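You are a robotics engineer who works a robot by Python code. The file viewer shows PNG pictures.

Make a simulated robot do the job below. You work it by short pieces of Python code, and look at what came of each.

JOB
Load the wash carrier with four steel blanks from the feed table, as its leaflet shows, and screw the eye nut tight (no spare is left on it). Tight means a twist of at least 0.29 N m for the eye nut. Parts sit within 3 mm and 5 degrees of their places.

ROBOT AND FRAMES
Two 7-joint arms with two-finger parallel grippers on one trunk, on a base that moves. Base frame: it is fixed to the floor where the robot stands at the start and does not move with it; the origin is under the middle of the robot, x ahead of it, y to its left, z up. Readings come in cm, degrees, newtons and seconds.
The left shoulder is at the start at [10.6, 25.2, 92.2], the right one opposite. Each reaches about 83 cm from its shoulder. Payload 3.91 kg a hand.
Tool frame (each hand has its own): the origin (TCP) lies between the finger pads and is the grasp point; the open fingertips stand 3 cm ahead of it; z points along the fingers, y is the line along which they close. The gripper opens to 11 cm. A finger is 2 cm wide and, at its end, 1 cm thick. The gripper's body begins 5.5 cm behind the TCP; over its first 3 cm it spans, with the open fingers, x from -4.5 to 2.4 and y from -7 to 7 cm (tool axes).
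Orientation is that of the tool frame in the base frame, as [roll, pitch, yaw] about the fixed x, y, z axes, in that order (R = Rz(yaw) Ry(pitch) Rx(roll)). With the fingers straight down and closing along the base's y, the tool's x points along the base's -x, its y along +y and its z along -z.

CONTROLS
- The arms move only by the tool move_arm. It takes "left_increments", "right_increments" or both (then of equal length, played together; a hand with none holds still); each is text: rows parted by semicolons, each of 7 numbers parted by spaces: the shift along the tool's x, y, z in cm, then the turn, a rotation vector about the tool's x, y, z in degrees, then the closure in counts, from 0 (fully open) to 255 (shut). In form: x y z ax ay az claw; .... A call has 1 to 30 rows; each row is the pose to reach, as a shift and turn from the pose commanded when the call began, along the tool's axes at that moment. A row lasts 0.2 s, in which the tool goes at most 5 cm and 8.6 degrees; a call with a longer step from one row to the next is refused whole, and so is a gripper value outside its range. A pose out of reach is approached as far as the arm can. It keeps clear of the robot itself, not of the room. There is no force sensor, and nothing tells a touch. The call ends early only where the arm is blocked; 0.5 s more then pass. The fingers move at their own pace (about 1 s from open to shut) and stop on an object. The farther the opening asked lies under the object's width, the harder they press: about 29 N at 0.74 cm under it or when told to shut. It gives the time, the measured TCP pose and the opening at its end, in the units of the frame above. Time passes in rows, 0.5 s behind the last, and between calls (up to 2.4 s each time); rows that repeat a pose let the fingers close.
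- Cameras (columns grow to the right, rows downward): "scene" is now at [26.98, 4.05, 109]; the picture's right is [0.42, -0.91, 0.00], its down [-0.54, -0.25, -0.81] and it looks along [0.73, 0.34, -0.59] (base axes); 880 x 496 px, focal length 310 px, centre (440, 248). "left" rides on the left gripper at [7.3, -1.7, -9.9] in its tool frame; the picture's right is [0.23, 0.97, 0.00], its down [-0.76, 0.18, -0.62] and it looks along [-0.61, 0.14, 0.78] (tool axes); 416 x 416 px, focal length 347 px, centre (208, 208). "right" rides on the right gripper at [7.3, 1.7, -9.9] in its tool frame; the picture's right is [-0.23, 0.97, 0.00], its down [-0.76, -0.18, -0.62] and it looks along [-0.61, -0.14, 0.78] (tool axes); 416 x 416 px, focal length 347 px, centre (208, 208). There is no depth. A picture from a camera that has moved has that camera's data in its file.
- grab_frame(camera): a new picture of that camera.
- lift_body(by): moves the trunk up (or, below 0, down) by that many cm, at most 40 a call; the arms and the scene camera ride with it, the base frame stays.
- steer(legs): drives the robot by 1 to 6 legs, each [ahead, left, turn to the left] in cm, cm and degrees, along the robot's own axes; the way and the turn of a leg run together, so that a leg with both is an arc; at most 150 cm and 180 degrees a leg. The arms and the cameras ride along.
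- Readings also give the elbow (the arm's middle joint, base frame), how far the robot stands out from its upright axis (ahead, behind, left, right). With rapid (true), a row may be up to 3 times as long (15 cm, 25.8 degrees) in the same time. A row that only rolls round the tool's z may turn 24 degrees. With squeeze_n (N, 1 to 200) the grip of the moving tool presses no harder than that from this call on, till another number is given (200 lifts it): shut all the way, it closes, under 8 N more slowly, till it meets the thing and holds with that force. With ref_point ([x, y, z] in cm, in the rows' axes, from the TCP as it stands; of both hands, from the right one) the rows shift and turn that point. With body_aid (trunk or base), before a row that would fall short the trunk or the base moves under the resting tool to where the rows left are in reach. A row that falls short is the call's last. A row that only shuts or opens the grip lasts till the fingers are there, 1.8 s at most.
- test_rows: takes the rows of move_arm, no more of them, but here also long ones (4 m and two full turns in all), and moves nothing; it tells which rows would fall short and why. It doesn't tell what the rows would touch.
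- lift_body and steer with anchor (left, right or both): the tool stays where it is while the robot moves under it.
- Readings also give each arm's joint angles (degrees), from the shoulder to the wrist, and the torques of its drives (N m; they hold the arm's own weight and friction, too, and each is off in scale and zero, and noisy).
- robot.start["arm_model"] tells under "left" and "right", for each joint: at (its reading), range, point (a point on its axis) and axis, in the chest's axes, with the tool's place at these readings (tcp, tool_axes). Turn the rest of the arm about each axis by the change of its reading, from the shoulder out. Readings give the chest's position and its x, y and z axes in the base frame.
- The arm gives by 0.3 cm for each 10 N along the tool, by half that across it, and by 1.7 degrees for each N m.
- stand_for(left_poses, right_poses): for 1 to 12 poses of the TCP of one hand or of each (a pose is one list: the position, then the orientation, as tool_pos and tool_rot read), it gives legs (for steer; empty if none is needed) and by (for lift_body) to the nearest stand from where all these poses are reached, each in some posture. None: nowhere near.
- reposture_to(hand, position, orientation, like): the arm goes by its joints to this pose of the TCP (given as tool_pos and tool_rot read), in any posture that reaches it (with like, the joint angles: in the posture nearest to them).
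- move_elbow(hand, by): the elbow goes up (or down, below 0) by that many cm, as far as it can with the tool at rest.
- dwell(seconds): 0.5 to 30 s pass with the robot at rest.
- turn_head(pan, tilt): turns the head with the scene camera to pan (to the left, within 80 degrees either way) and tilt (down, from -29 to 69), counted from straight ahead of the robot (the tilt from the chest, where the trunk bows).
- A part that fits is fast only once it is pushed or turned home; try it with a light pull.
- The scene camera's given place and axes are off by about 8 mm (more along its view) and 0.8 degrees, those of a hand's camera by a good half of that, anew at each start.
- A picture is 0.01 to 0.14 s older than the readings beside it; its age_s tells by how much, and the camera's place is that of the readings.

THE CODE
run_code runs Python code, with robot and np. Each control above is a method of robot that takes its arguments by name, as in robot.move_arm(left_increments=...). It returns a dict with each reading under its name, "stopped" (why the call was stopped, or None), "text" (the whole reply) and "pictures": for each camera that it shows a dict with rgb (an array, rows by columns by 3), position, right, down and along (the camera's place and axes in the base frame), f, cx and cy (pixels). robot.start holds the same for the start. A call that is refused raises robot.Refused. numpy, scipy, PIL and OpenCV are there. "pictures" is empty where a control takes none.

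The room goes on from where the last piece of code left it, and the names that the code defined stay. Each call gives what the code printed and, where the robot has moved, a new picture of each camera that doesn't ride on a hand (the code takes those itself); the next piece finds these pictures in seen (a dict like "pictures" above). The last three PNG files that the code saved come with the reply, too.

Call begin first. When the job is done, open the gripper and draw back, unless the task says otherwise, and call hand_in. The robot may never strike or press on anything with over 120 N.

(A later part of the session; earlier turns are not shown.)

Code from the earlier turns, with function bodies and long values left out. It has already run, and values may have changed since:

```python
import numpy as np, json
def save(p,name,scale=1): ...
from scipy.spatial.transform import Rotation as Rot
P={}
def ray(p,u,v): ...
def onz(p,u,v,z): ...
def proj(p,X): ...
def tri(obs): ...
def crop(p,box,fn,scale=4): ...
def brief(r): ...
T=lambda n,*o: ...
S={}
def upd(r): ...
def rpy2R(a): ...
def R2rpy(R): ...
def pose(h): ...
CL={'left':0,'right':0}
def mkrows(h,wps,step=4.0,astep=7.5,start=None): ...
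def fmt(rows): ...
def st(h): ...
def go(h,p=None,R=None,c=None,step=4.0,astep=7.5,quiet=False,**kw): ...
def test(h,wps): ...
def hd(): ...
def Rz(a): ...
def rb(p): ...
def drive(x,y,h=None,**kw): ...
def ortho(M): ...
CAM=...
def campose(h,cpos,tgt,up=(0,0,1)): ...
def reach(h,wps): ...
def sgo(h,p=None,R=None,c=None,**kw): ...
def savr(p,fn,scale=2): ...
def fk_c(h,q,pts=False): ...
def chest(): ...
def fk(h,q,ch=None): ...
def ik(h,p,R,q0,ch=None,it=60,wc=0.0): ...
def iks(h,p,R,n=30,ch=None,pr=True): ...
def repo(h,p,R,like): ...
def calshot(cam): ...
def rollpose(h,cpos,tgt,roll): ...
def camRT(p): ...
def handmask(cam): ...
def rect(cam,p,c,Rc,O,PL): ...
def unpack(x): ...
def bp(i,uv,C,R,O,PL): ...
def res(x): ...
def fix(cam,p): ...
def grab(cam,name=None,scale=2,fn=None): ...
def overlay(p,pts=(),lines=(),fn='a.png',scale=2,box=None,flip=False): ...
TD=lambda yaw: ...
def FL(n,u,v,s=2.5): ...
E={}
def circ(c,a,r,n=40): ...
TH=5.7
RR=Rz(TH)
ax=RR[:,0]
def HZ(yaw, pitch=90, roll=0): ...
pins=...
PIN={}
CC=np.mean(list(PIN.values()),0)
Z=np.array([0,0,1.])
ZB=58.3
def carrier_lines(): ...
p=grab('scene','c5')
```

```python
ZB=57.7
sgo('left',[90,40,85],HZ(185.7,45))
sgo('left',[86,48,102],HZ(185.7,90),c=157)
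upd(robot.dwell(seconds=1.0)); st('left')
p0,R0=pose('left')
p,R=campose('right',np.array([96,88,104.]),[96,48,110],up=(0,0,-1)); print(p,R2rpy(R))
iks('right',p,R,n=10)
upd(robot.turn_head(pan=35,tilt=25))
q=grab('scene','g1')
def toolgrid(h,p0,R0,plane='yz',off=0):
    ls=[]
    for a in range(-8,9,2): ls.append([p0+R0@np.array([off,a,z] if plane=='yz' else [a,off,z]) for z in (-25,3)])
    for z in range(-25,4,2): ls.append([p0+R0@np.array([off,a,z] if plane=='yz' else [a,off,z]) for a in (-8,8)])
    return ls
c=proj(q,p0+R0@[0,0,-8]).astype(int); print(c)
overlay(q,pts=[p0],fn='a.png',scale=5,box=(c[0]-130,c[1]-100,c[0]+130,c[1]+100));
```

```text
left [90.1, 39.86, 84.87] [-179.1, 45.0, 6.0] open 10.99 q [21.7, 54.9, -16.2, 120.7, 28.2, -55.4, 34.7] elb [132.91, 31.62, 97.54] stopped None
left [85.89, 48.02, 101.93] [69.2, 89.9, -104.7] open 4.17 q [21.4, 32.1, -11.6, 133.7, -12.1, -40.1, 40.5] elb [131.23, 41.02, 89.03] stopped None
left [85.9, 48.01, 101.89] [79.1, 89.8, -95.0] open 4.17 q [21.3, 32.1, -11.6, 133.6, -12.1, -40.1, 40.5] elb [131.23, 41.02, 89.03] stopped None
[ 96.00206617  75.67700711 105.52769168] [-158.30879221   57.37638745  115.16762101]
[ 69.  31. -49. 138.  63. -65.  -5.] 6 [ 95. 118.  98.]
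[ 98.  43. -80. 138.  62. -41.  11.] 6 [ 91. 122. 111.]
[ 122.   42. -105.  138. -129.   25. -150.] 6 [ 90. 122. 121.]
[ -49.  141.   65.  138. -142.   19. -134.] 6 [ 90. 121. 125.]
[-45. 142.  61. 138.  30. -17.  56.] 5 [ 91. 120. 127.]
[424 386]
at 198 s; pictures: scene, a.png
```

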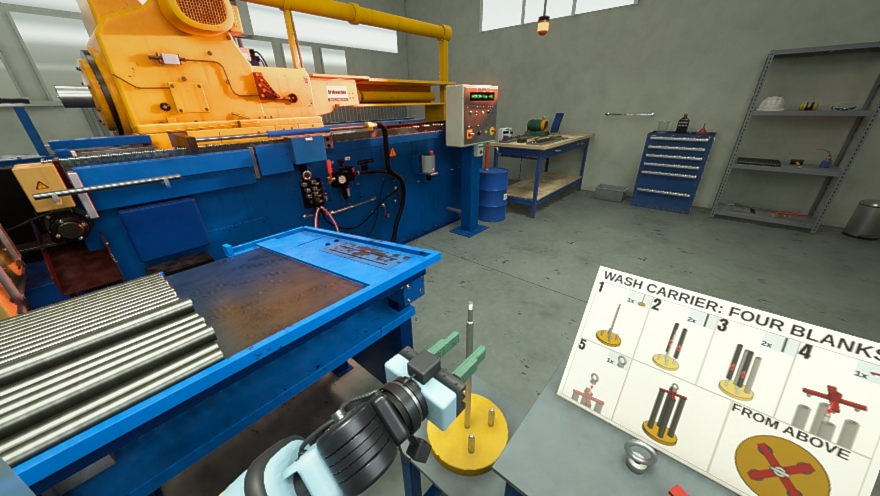

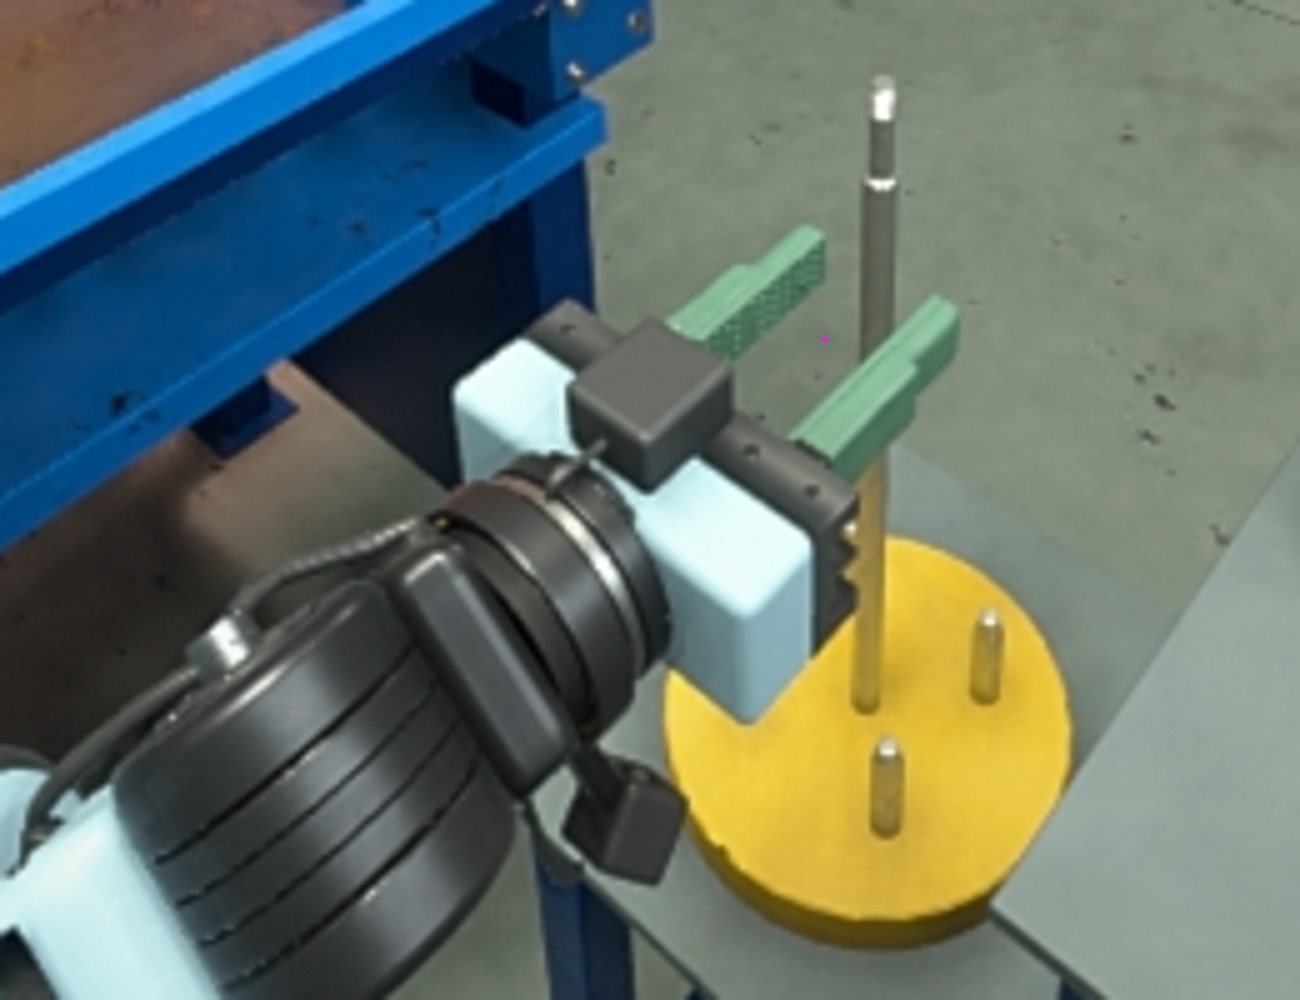

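```python
def ontool(q,u,v,p0,R0,axis,val):
    o,d=ray(q,u,v); o=R0.T@(o-p0); d=R0.T@d; return o+d*(val-o[axis])/d[axis]
b=np.array([c[0]-130,c[1]-100])
for nm,uv,xx in [('Lf tip outer',(803,228),-1),('Lf tip inner',(826,238),-1),('Lf step outer',(738,265),-1),('Lf base outer',(668,320),-1),('Rf tip inner',(937,297),-1),('Rf tip outer',(959,308),-1),('Rf step outer',(917,372),-1),('Rf base inner',(793,437),-1),('Rf base outer',(835,458),-1),('rail L',(570,300),-2.2),('rail R',(856,492),-2.2),('blue R',(810,540),-2.4),('blue R back',(745,605),-2.4),('blue L back',(455,392),-2.4)]:
    print(nm,ontool(q,*(b+np.array(uv)/5),p0,R0,0,xx).round(2))
for nm,uv in [('cam low',(655,885)),('cam',(686,805)),('cam2',(565,830))]:
    print(nm,ontool(q,*(b+np.array(uv)/5),p0,R0,1,0).round(2),ontool(q,*(b+np.array(uv)/5),p0,R0,1,-3.5).round(2))
# shelf and rail edges of the feed table, corner of the leaflet table
T('shelf corner',('g1',415,314),('f1',640,279),('c0',393,0)) if False else None
p=P['g1']
print('rail',[ (RR.T@onz(p,*uv,94.6)).round(1) for uv in [(441,252),(20,462)]])
save(P['g1'],'a.png',2)
```

```text
Lf tip outer [-1.    3.07  2.73]
Lf tip inner [-1.    2.18  2.83]
Lf step outer [-1.    3.58 -0.02]
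Lf base outer [-1.    3.65 -3.29]
Rf tip inner [-1.   -2.2   2.89]
Rf tip outer [-1.   -3.    2.93]
Rf step outer [-1.  -3.5 -0.1]
Rf base inner [-1.   -2.2  -4.38]
Rf base outer [-1.   -3.56 -4.2 ]
rail L [-2.2   5.64 -5.5 ]
rail R [-2.2 -5.3 -5.6]
blue R [-2.4  -5.4  -7.68]
blue R back [ -2.4   -5.33 -10.15]
blue L back [ -2.4    5.33 -10.28]
cam low [16.67  0.   -8.7 ] [  8.42  -3.5  -11.97]
cam [14.5   0.   -7.13] [  6.6   -3.5  -10.64]
cam2 [  9.58   0.   -12.09] [  2.45  -3.5  -14.83]
rail [array([53. ,  3.1, 94.6]), array([138.2,   1.3,  94.6])]
at 198 s; pictures: a.png
```

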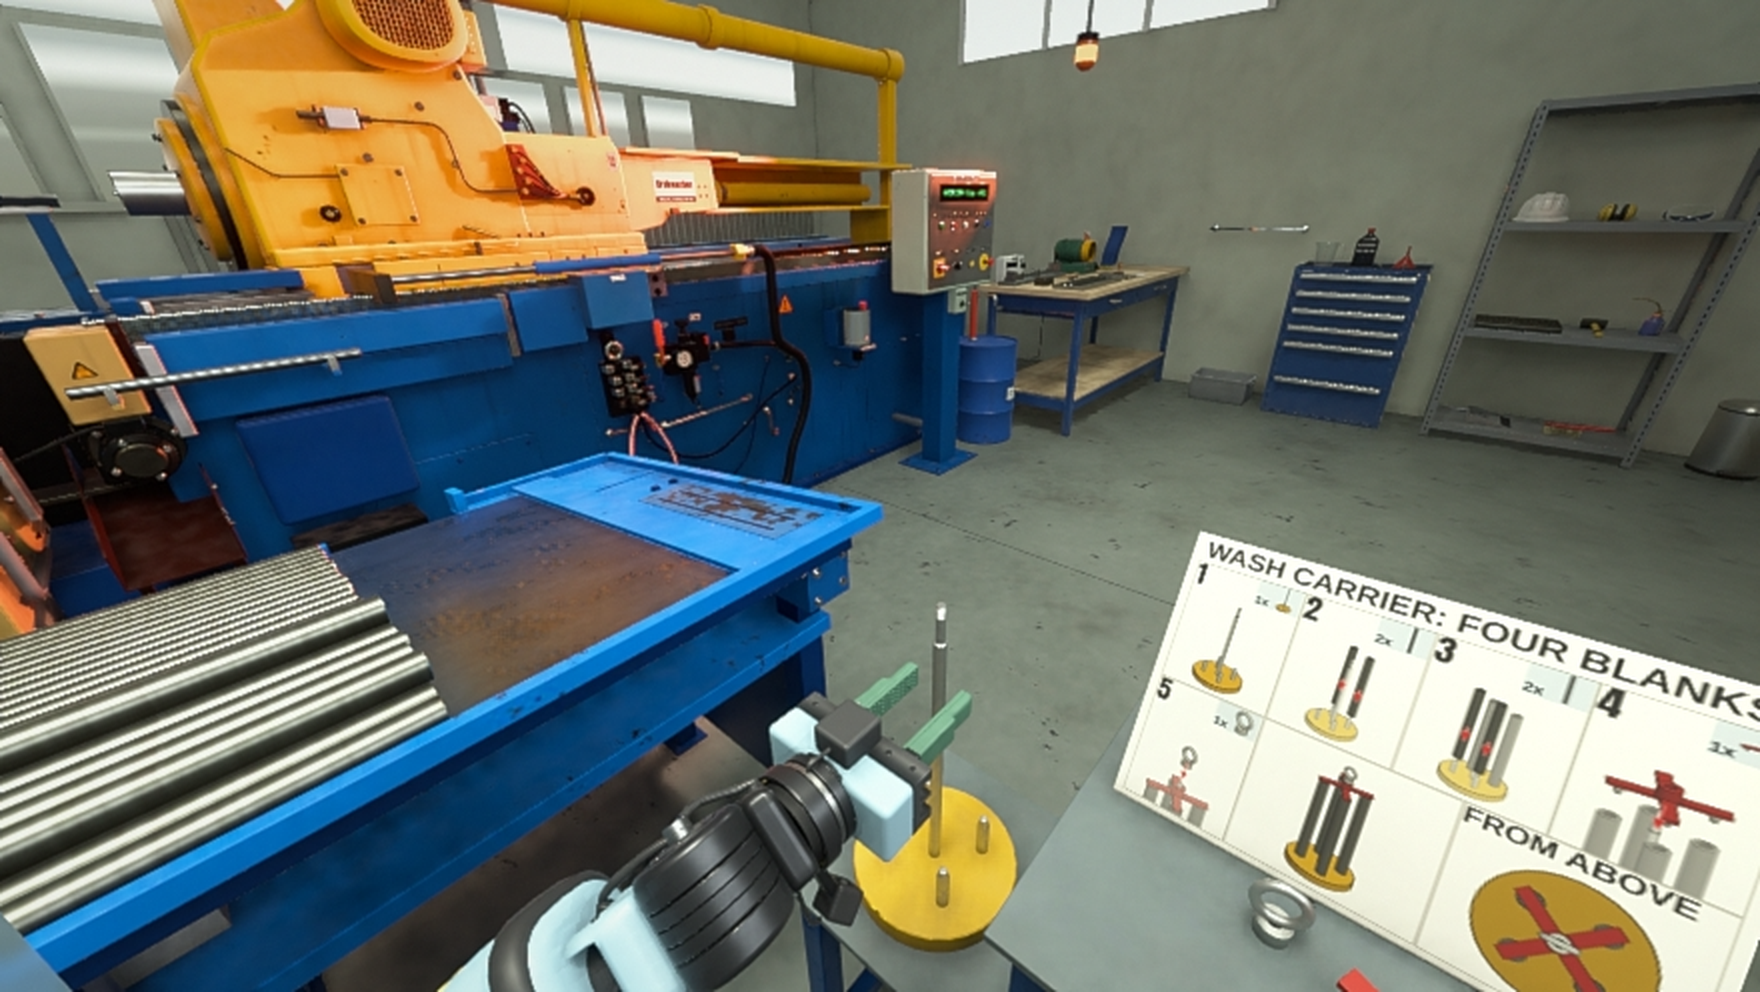

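```python
sgo('left',[88,50,110],HZ(190,30))
r=upd(robot.lift_body(by=5)); st('left');st('right')
sgo('left',rb([45,24,116]),TD(hd()))
upd(robot.move_elbow(hand='left',by=10)); st('left')
print(S['chest position'],S['stands out'])
```

```text
left [87.99, 49.9, 110.13] [-179.9, 29.8, 10.2] open 4.17 q [83.1, 43.4, -34.6, 125.8, 59.6, -115.1, 53.8] elb [111.56, 32.42, 106.97] stopped None
left [87.95, 49.96, 115.01] [-179.9, 29.8, 9.8] open 4.17 q [73.7, 40.6, -33.9, 121.0, 55.7, -114.0, 49.1] elb [112.97, 33.63, 111.65] stopped None
right [85.11, 103.09, 120.88] [179.9, 0.1, 11.9] open 11.02 q [109.4, 53.7, -65.3, 111.2, 104.0, -115.3, 60.9] elb [96.23, 128.34, 126.05] stopped None
left [90.9, 51.55, 116.02] [179.7, 0.1, 11.7] open 4.17 q [97.4, 43.6, -60.2, 104.5, 91.4, -115.7, 60.3] elb [111.44, 32.89, 121.9] stopped None
left [90.91, 51.55, 116.06] [179.8, 0.3, 11.7] open 4.17 q [125.9, 47.7, -97.0, 104.8, 105.8, -95.0, 57.2] elb [114.25, 31.7, 131.25] stopped None
[129.2, 83.75, 123.43] [50.1, 28.0, 54.8, 58.0]
at 205 s; pictures: scene
```

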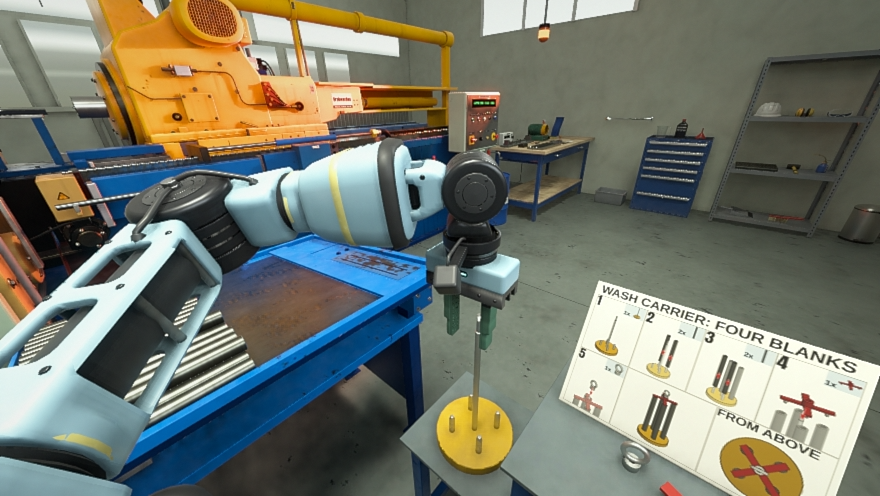

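```python
upd(robot.turn_head(pan=0,tilt=42))
drive(130,70,-95)
drive(128,59)
ay=RR[:,1]
def cl(w): return int(round((10.99-w)/0.04344))
def TILT(t):
    # tool x along the blanks, wrist leaning t degrees toward the table's front
    return Rot.from_rotvec(-ax*np.radians(t)).as_matrix()@TD(TH+180)
print(TILT(22).round(2))
MID={k:E[k]+18*ax for k in E}
Rg=TILT(-8); print(MID['T'])
sgo('left',MID['T']-Rg[:,2]*12,Rg,c=cl(5.0))
p,R=campose('right',np.array([92,-3,108.]),[131,-4,107],up=(0,0,-1))
sgo('right',[98,10,118],TD(-45))
sgo('right',p,R)
robot.dwell(seconds=0.5)
savr(grab('right','k1'),'a.png',2.5); savr(grab('left','k1l'),'b.png',2)
```

```text
at [130.36, 69.82, -93.7] None
at [127.89, 58.68, -93.9] None
[[ 1.    0.09  0.04]
 [ 0.1  -0.92 -0.37]
 [ 0.    0.37 -0.93]]
[132.47100026  -5.1722445   97.59      ]
left hand would fall short: row 2 (row 2: the arm is stretched; short by 2.8 cm and 8.0 degrees; no clear posture reaches the last pose from here; it does with the base 10.0 cm ahead and 0.0 to the left; it does with the tool turned by [-30.0, -3.0, 0.0] degrees about the base axes; with body_aid the robot looks for a place from which the rows are in reach)
Traceback (most recent call last):
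  File "code32", line 13, in <module>
    sgo('left',MID['T']-Rg[:,2]*12,Rg,c=cl(5.0))
    ~~~^^^^^^^^^^^^^^^^^^^^^^^^^^^^^^^^^^^^^^^^^
  File "code10", line 11, in sgo
    if not reach(h,[(p,R)]): raise Exception('unreachable')
                             ^^^^^^^^^^^^^^^^^^^^^^^^^^^^^^
Exception: unreachable
at 213 s; pictures: scene
```

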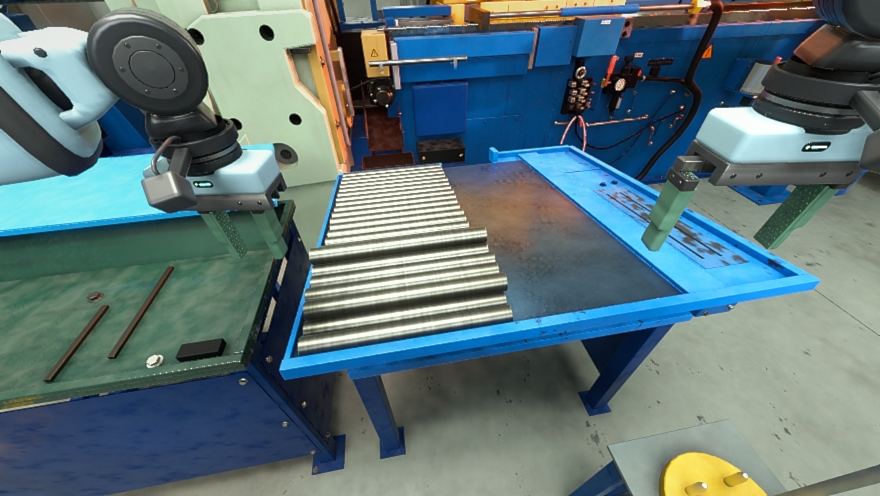

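```python
upd(robot.turn_head(pan=0,tilt=69))
p=grab('scene','base1',2,'a.png')
print(p['position'],p['along'])
```

```text
[127.18406117  46.89065057 136.15482277] [-0.01122597 -0.36164342 -0.9322489 ]
at 214 s; pictures: scene, a.png
```

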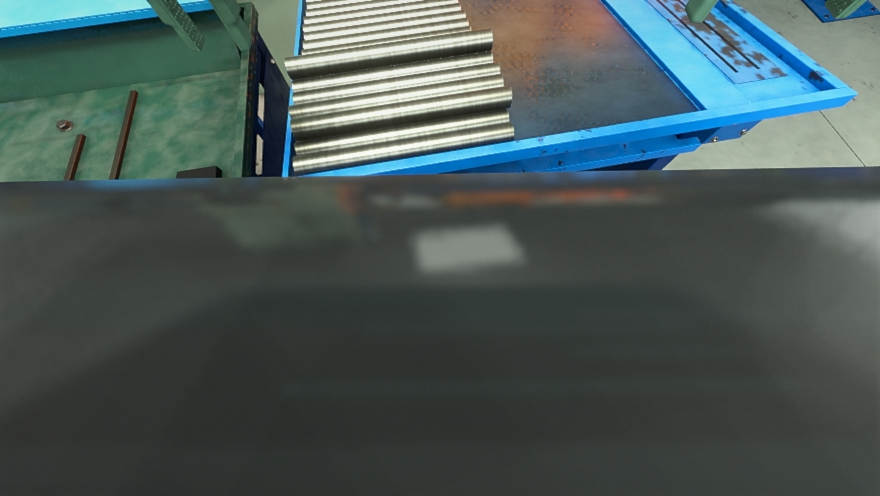

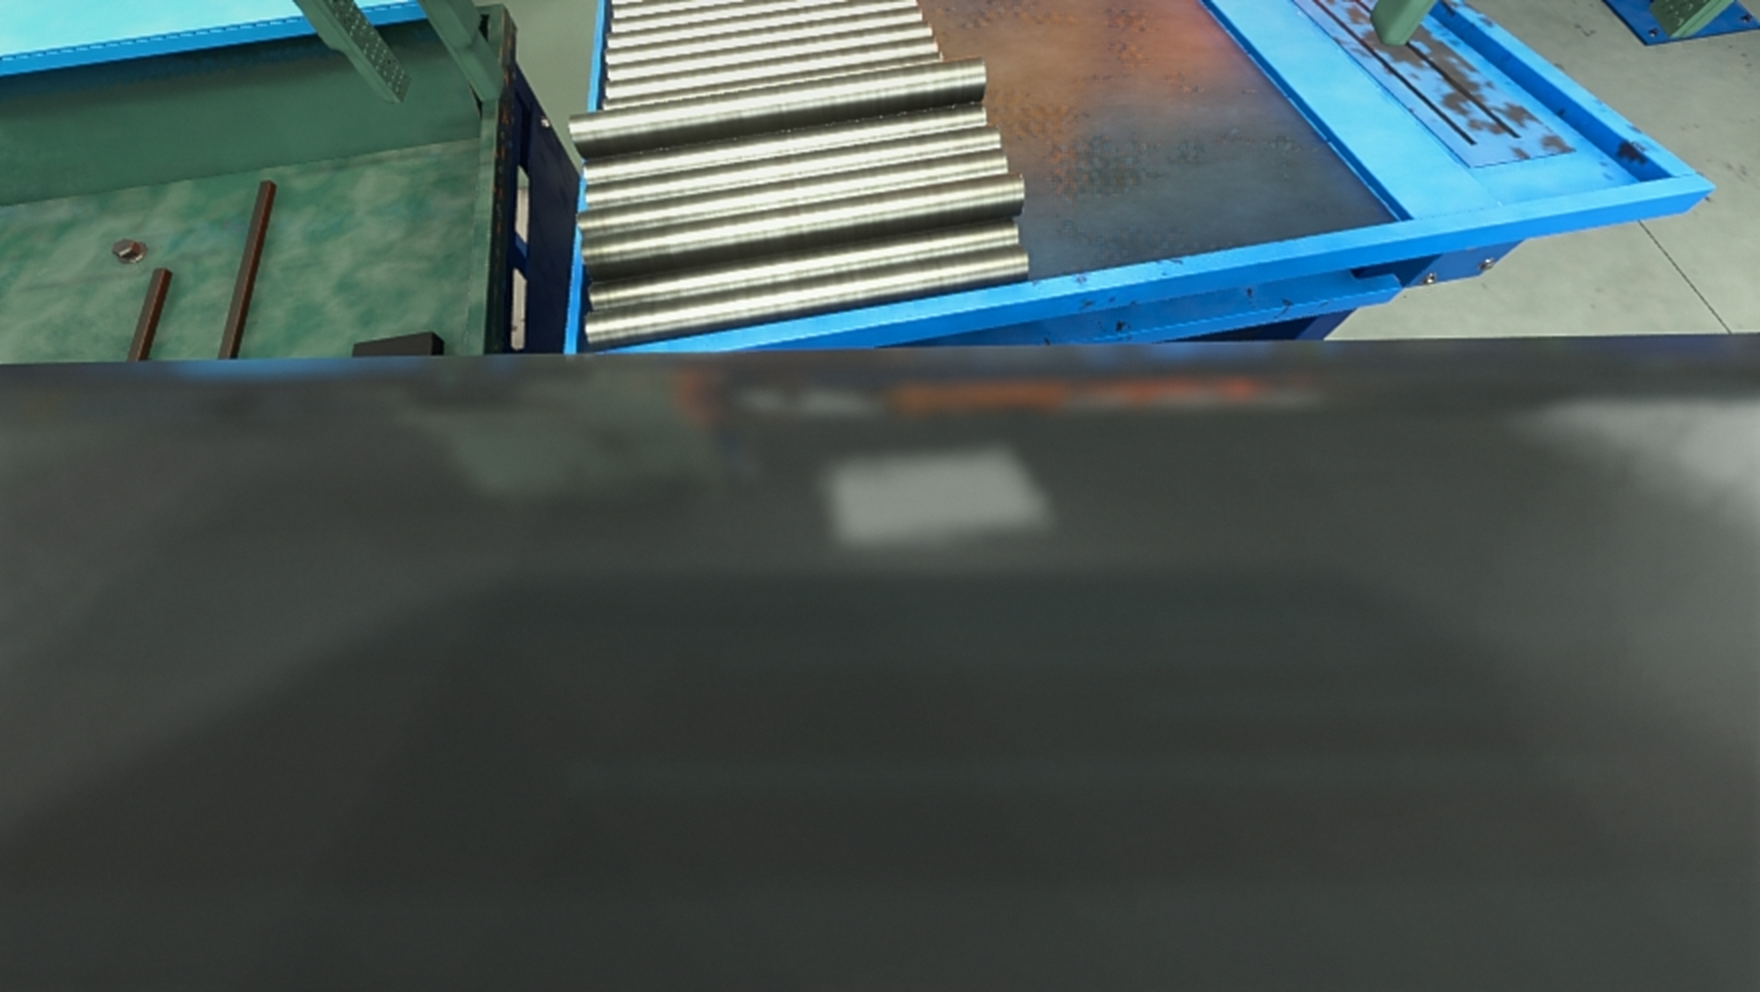

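```python
for k,a,b in [('T',(570,135),(986,79)),('S1',(583,255),(1024,195)),('B1',(586,327),(1028,263))]:
    A=RR.T@onz(p,a[0]/2,a[1]/2,E[k][2]);B=RR.T@onz(p,b[0]/2,b[1]/2,E[k][2]); print(k,A.round(2),B.round(2),(RR.T@E[k]).round(2))
upd(robot.turn_head(pan=0,tilt=42))
sgo('right',[100,22,114],TD(-40))
sgo('right',[100,22,112],HZ(20,-12))
savr(grab('right','base2'),'a.png',2.5)
```

```text
T [149.92 -19.02  97.59] [112.83 -18.63  97.59] [113.3  -18.3   97.59]
S1 [149.44  -6.65  96.3 ] [112.44  -5.93  96.3 ] [113.    -5.75  96.3 ]
B1 [150.25  -1.28  94.06] [113.02  -0.73  94.06] [113.54  -0.11  94.06]
right [99.96, 21.97, 113.61] [-179.7, -0.1, 140.0] open 11.02 q [110.2, 55.9, -77.9, 120.0, 100.9, -102.8, 11.8] elb [75.36, 38.64, 125.35] stopped None
right [100.14, 22.04, 112.15] [180.0, -11.9, -159.8] open 11.02 q [115.3, 52.4, -86.6, 124.2, 93.7, -104.8, -43.0] elb [76.46, 37.03, 126.87] stopped None
at 220 s; pictures: scene, a.png
```

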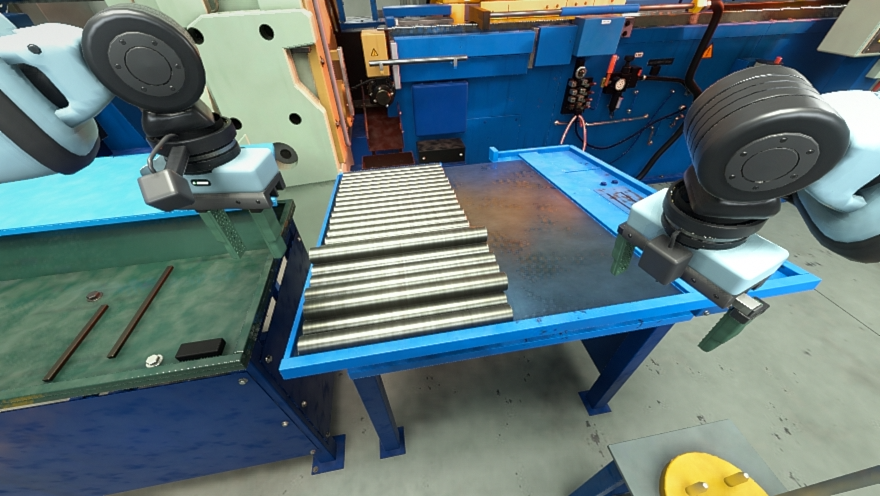

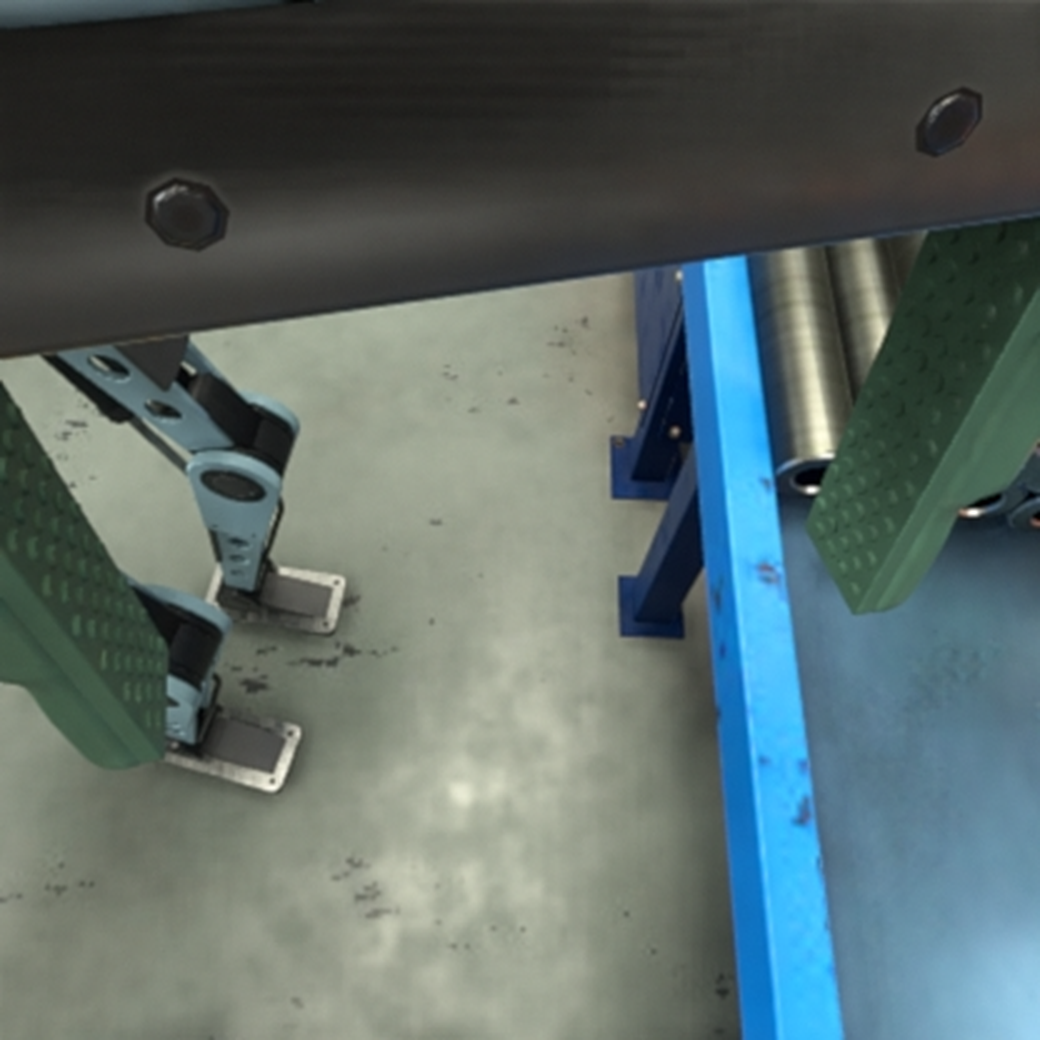

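```python
sgo('right',[98,18,116],TD(-45))
drive(126,49,-95)
sgo('left',MID['T']-Rg[:,2]*12,Rg,c=cl(5.0))
p,R=campose('right',np.array([94,-6,106.]),[131,-5,106],up=(0,0,-1)); print(p)
sgo('right',p,R)
robot.dwell(seconds=0.5)
savr(grab('right','k1'),'a.png',2.5); savr(grab('left','k1l'),'b.png',2)
```

```text
right [97.96, 18.02, 116.26] [179.5, 0.1, 134.6] open 11.02 q [117.1, 54.1, -84.7, 109.0, 102.8, -102.0, 8.1] elb [76.18, 38.11, 128.6] stopped None
at [125.76, 49.34, -95.0] None
left [132.63, -6.74, 109.45] [-171.6, -0.2, 5.3] open 5.07 q [111.5, 18.6, -92.9, 67.0, 103.5, -96.4, -30.8] elb [155.62, 11.46, 126.47] stopped None
[106.40868708  -5.66256316 105.68279149]
right [106.59, -5.54, 105.68] [-163.7, 50.0, -157.6] open 11.02 q [87.0, 36.5, -68.5, 71.2, 121.0, -74.4, -83.3] elb [80.81, 22.68, 115.3] stopped None
at 230 s; pictures: scene, a.png, b.png
```

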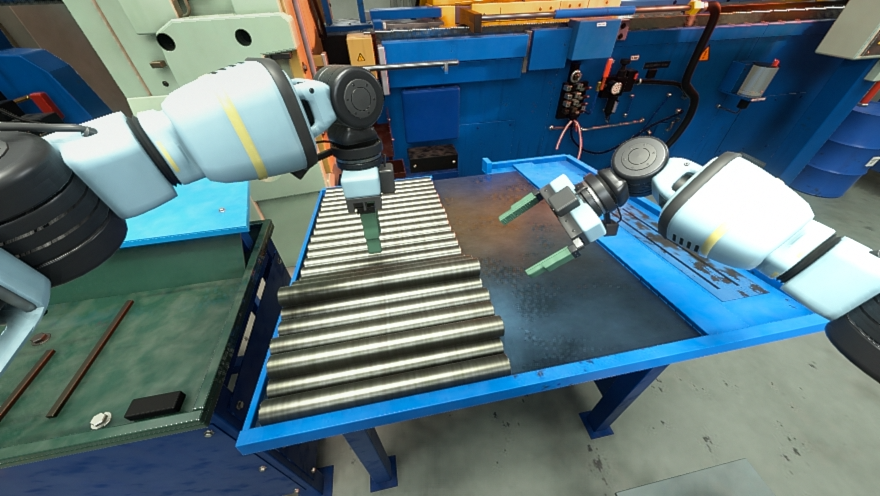

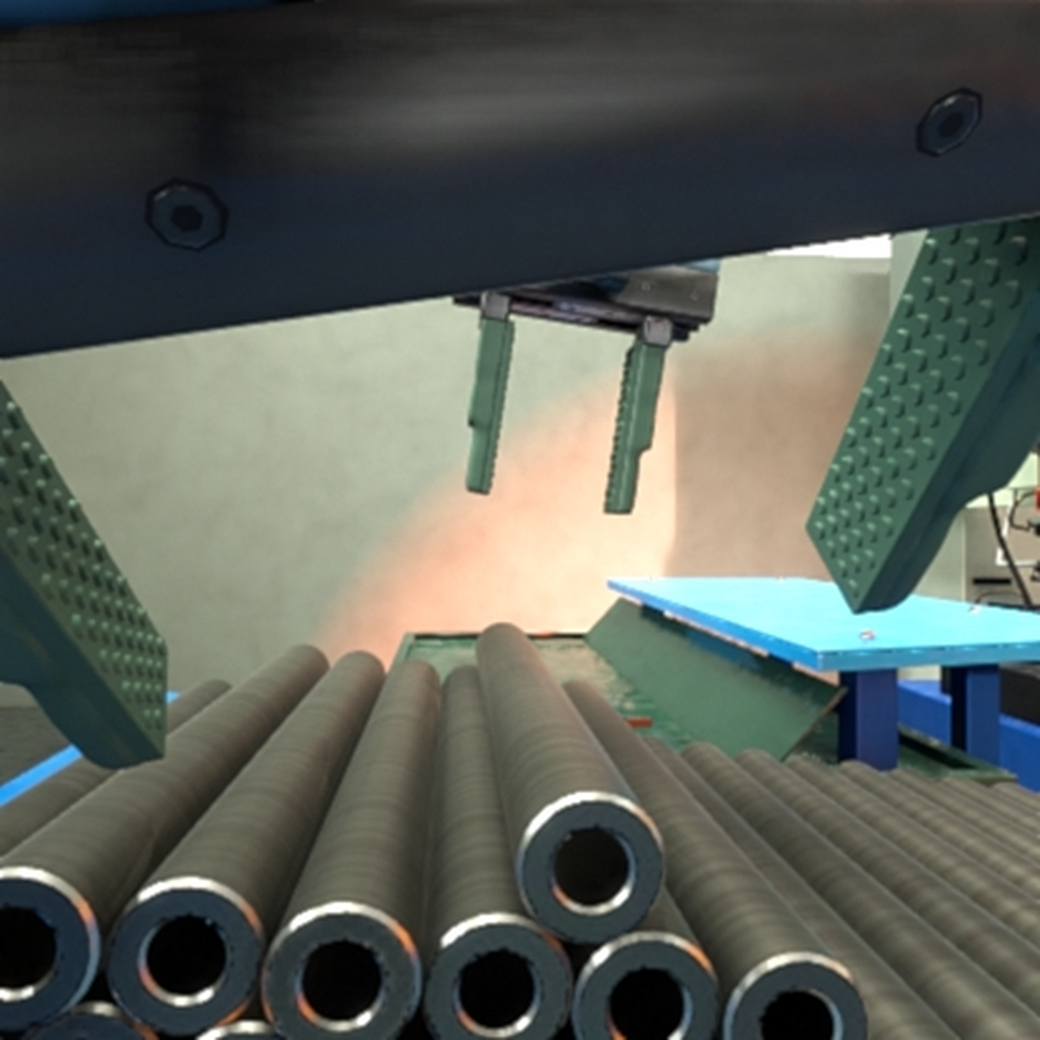

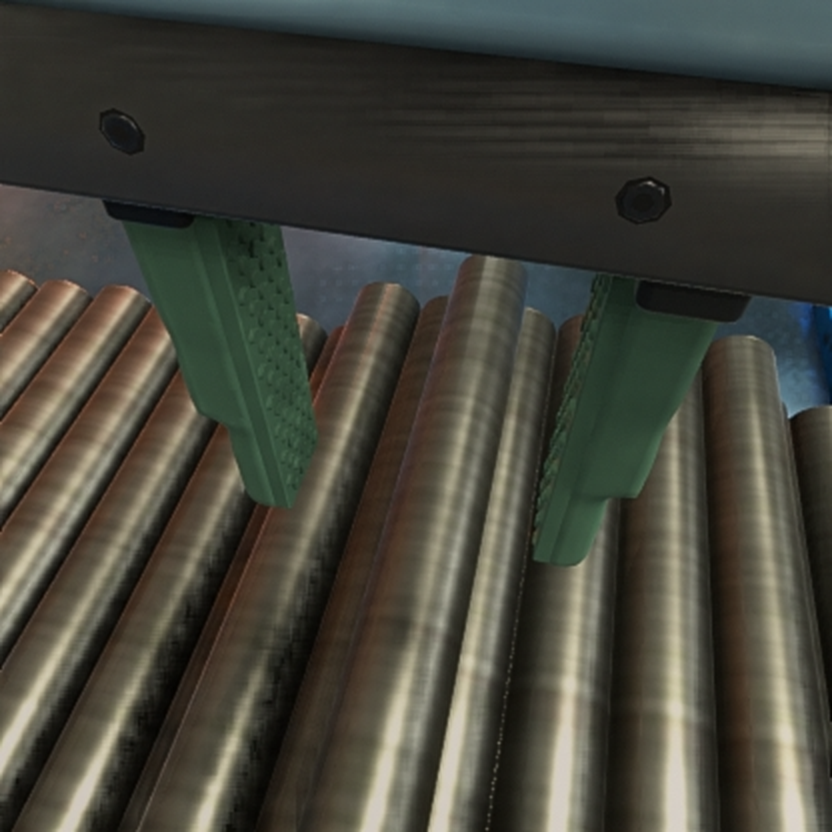

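```python
LOG={'left':[],'right':[]}
def grab(cam,name=None,scale=2,fn=None):
    r=robot.grab_frame(camera=cam); upd(r); p=fix(cam,r['pictures'][cam])
    p['tools']={h:pose(h) for h in('left','right')}
    if cam in LOG:
        p0,R0=pose(cam); c,Rc=p['raw']; LOG[cam].append((R0.T@(c-p0),R0.T@Rc))
    if name: P[name]=p
    if fn: save(p,fn,scale)
    return p
for n,p in P.items():
    if 'tools' in p and p['cam'] in LOG:
        p0,R0=p['tools'][p['cam']]; c,Rc=p['raw']; LOG[p['cam']].append((R0.T@(c-p0),R0.T@Rc))
for i in range(3):
    robot.dwell(seconds=0.5); a=grab('left'); print(a['raw'][0],S['left_tool_pos'],S['left_tool_rot'])
for h in LOG:
    A=np.array([l[0] for l in LOG[h]]); print(h,len(A),A.mean(0).round(2),A.std(0).round(2))
    D=np.array([np.degrees(Rot.from_matrix(CAM[h][1].T@l[1]).as_rotvec()) for l in LOG[h]]); print(D.mean(0).round(2),D.std(0).round(2))
def fingers(h,p0=None,R0=None,w=None,xs=(-1,1)):
    if p0 is None: p0,R0=pose(h)
    w=S[h+'_opening']/2 if w is None else w/2
    return [[p0+R0@np.array(a) for a in [(x,s*w,-3),(x,s*w,3),(x,s*(w+1),3),(x,s*(w+1),0)]] for s in(-1,1) for x in xs]
def tube(c,a,r=1.7,ss=(-18,0,18)): return [circ(np.array(c)+s*np.array(a),a,r) for s in ss]
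q=grab('right'); overlay(q,lines=fingers('left',xs=(-1,))+tube(MID['T'],ax),fn='a.png',scale=5,box=(100,20,300,300),flip=True)
overlay(a,lines=fingers('left',xs=(1,))+tube(MID['T'],ax,ss=(-18,-9,0)),fn='b.png',scale=2.5,flip=True);
```

```text
[139.76  -5.83 119.5 ] [132.68, -6.72, 109.49] [-171.8, -0.2, 5.6]
[139.76  -5.83 119.51] [132.68, -6.72, 109.49] [-171.8, -0.2, 5.6]
[139.77  -5.83 119.51] [132.68, -6.72, 109.49] [-171.8, -0.2, 5.6]
left 8 [ 7.26 -1.58 -9.85] [0.1  0.05 0.07]
[-0.03 -0.05  0.16] [0.08 0.08 0.1 ]
right 5 [ 7.38  1.7  -9.82] [0.06 0.07 0.06]
[ 0.07 -0.03 -0.13] [0.07 0.1  0.08]
at 231 s; pictures: scene, a.png, b.png
```

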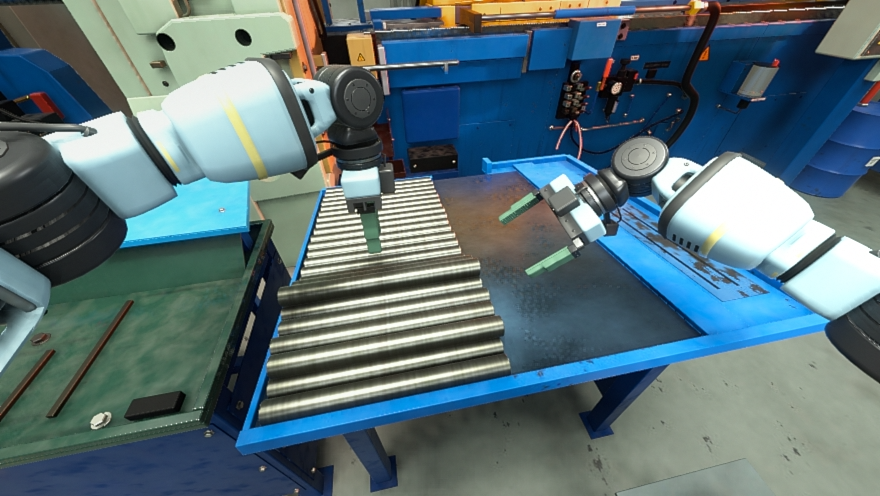

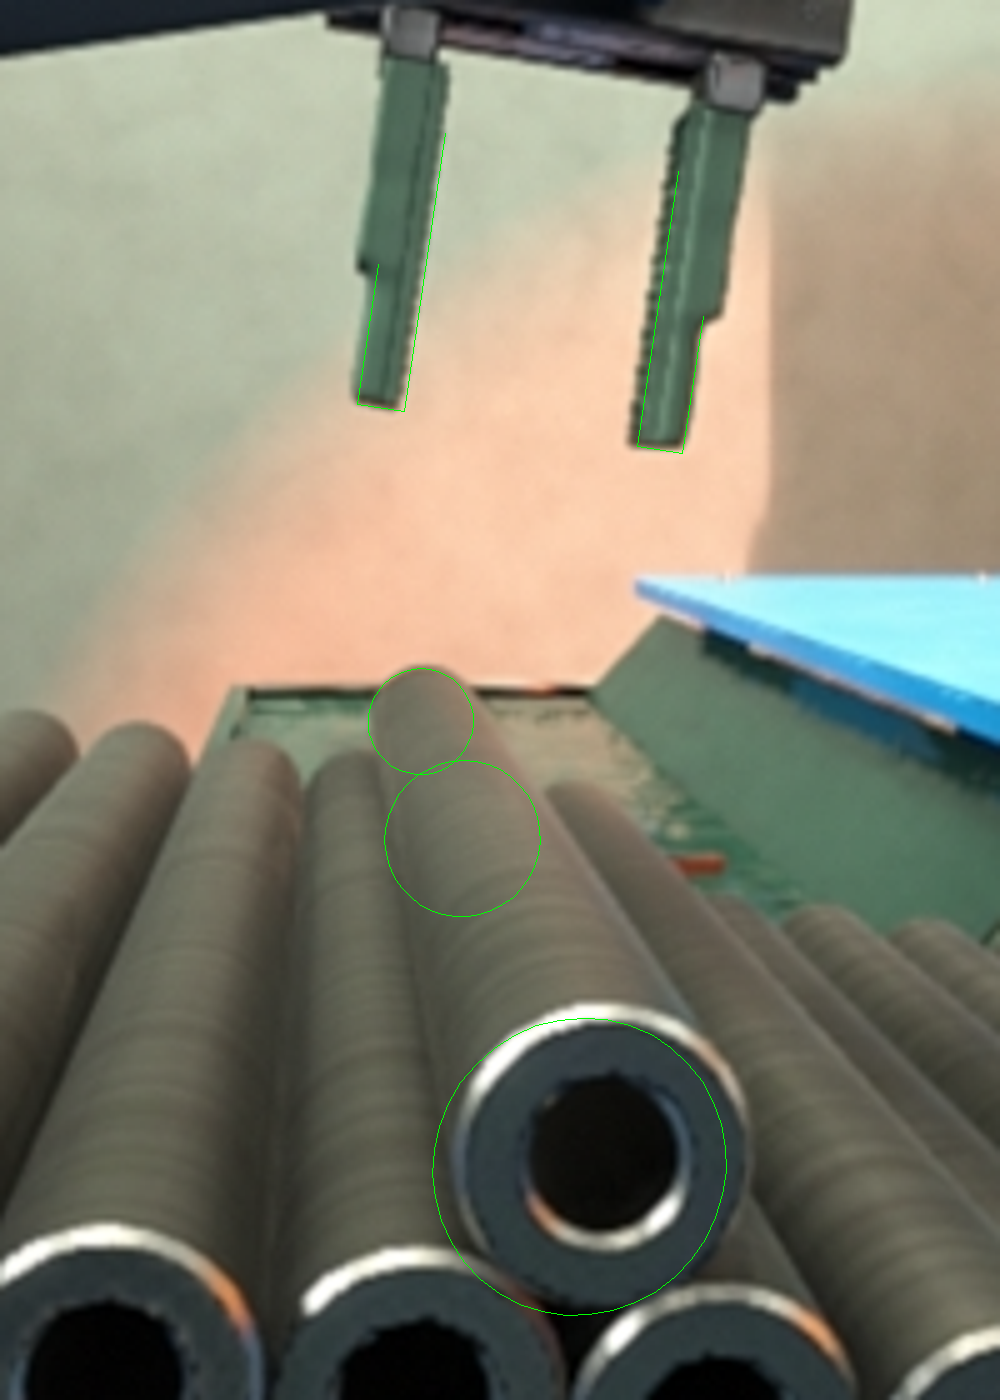

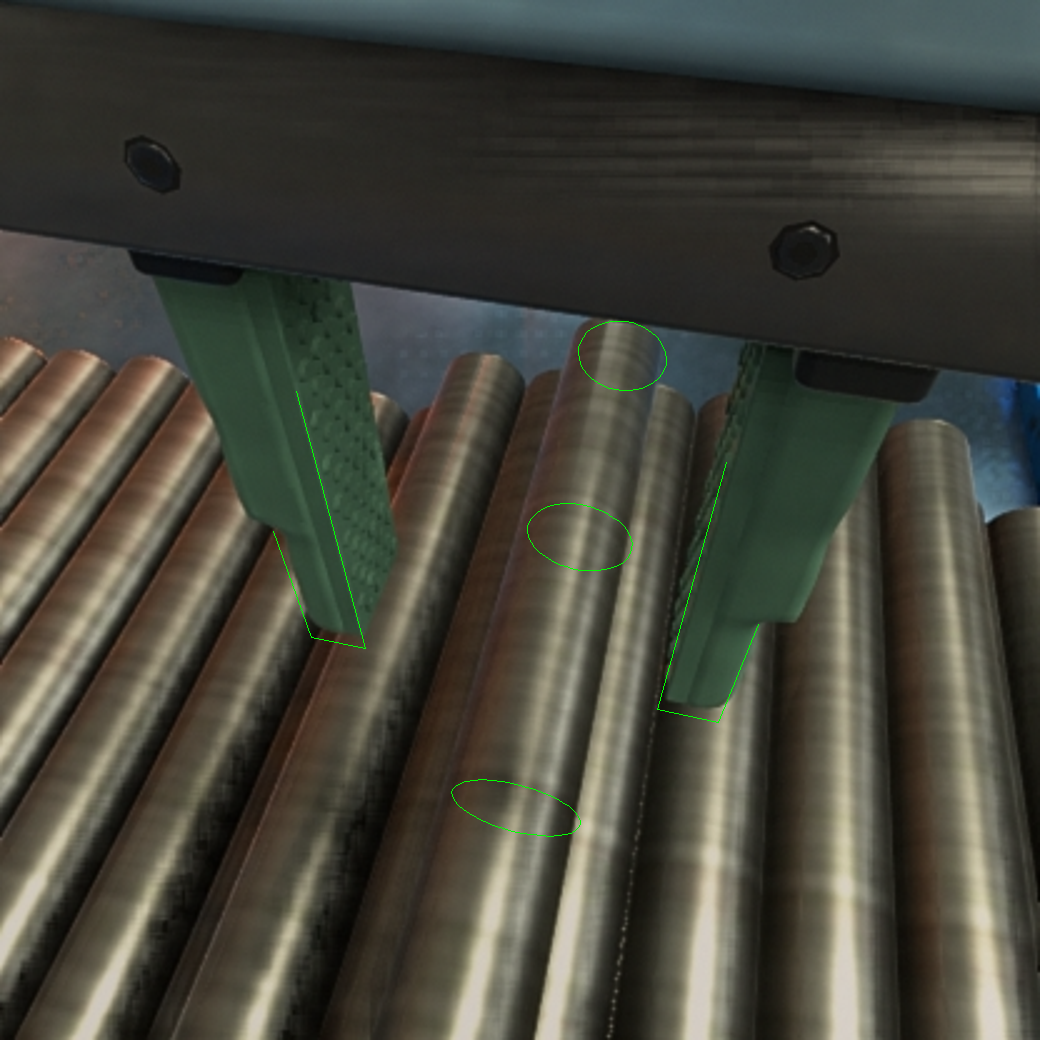

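```python
MID['T']=MID['T']-0.13*ay+[0,0,0.07]
Rg=Rz(0.3)@TILT(-8)
sgo('left',MID['T']-Rg[:,2]*6,Rg,c=cl(4.6))
sgo('left',MID['T']-Rg[:,2]*2.0,Rg,step=1.0)
def endview(fn='a.png',c=None,extra=()):
    q=grab('right'); u,v=proj(q,pose('left')[0]+pose('left')[1][:,2]*2).astype(int)
    box=(max(0,u-90),max(0,v-110),min(416,u+90),min(416,v+70))
    overlay(q,lines=list(extra),fn=fn,scale=5,box=box,flip=True); return q
endview(); savr(grab('left'),'b.png',2)
print(S['left_joint torques'])
```

```text
left [132.58, -6.07, 103.62] [-172.2, 0.0, 6.0] open 4.67 q [107.2, 19.9, -95.3, 70.6, 100.5, -90.4, -28.6] elb [156.48, 11.02, 124.33] stopped None
left [132.35, -5.68, 99.54] [-172.2, -0.1, 6.0] open 4.67 q [103.4, 20.1, -96.1, 71.4, 97.8, -87.2, -28.2] elb [156.47, 11.26, 121.69] stopped None
[16.45, 0.73, 8.05, 0.39, 0.03, -0.11, 0.06]
at 234 s; pictures: scene, a.png, b.png
```

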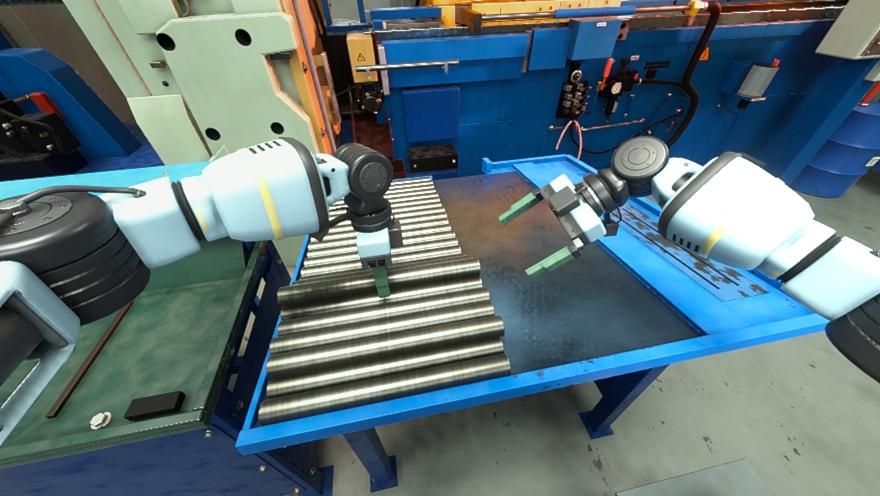

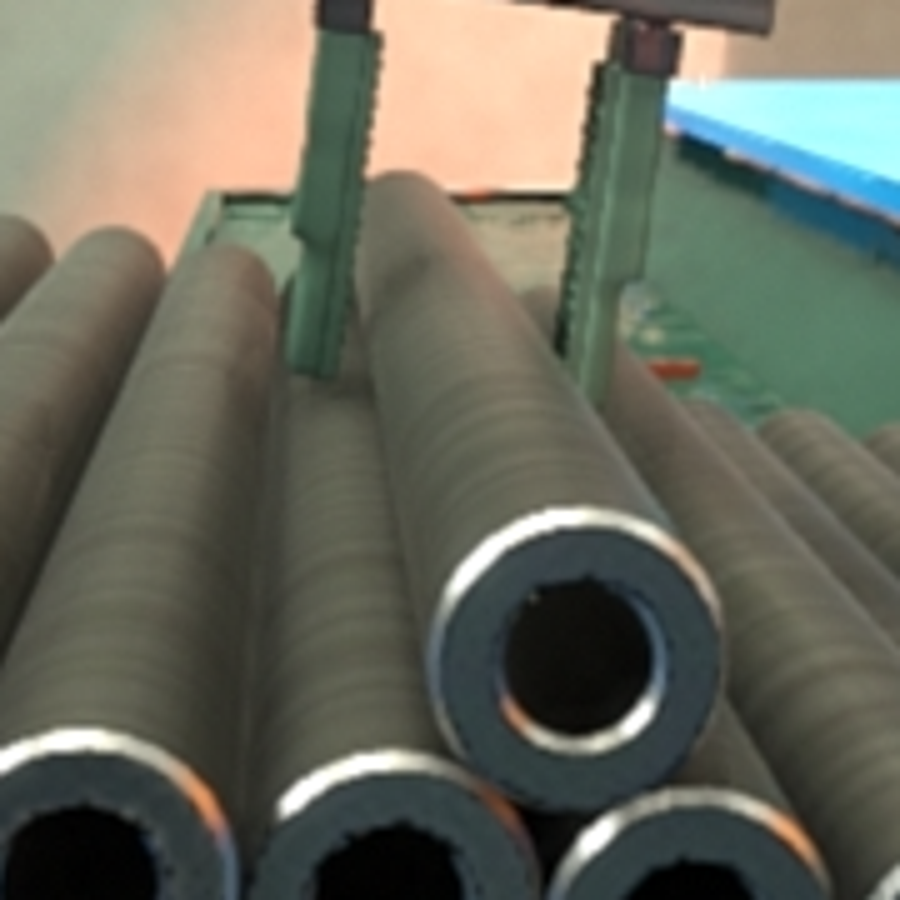

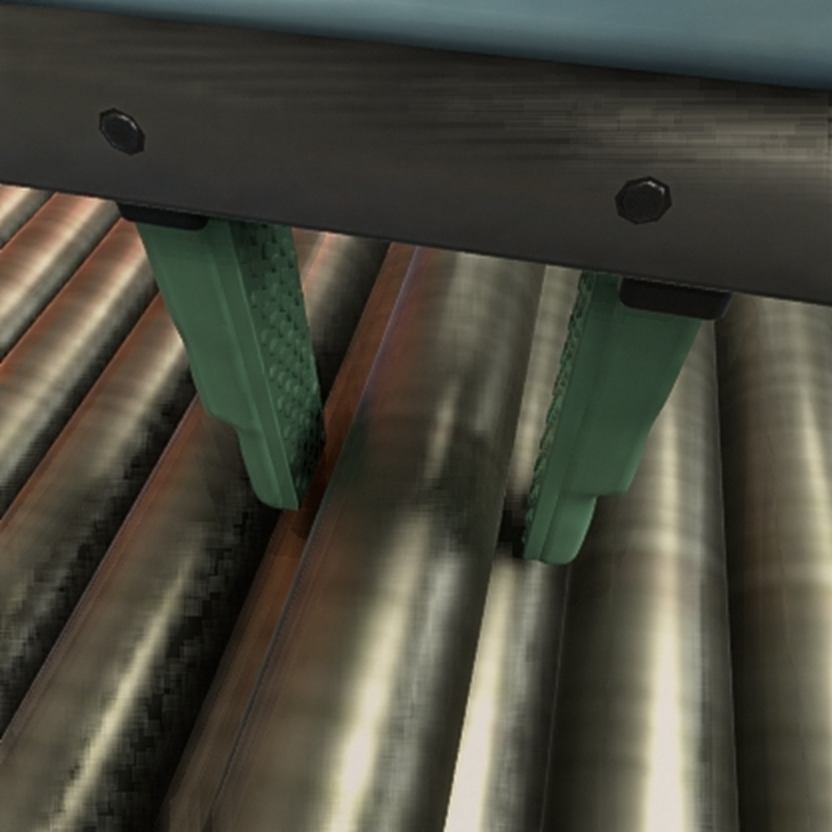

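```python
def grip(h,c,n=1,**kw):
    CL[h]=c
    r=upd(robot.move_arm(**{h+'_increments':'; '.join(['0 0 0 0 0 0 %d'%c]*n)},**kw)); st(h); return r
def rel(h,d,**kw):
    return go(h,pose(h)[0]+np.array(d,float),None,**kw)
grip('left',255,2)
rel('left',-Rg[:,2]*3,step=0.5)
endview(); savr(grab('left','h1'),'b.png',2)
print(S['left_joint torques'])
```

```text
left [132.51, -5.57, 99.61] [-172.2, -0.1, 5.9] open 3.5 q [103.4, 20.1, -96.0, 71.3, 97.9, -87.3, -28.3] elb [156.47, 11.26, 121.69] stopped None
left [132.49, -6.05, 102.5] [-172.1, 0.2, 6.0] open 0.01 q [106.0, 19.8, -95.6, 70.3, 100.0, -89.3, -28.9] elb [156.33, 11.14, 123.52] stopped None
[15.9, -0.51, 8.17, -0.08, 0.16, -0.18, 0.03]
at 236 s; pictures: scene, a.png, b.png
```

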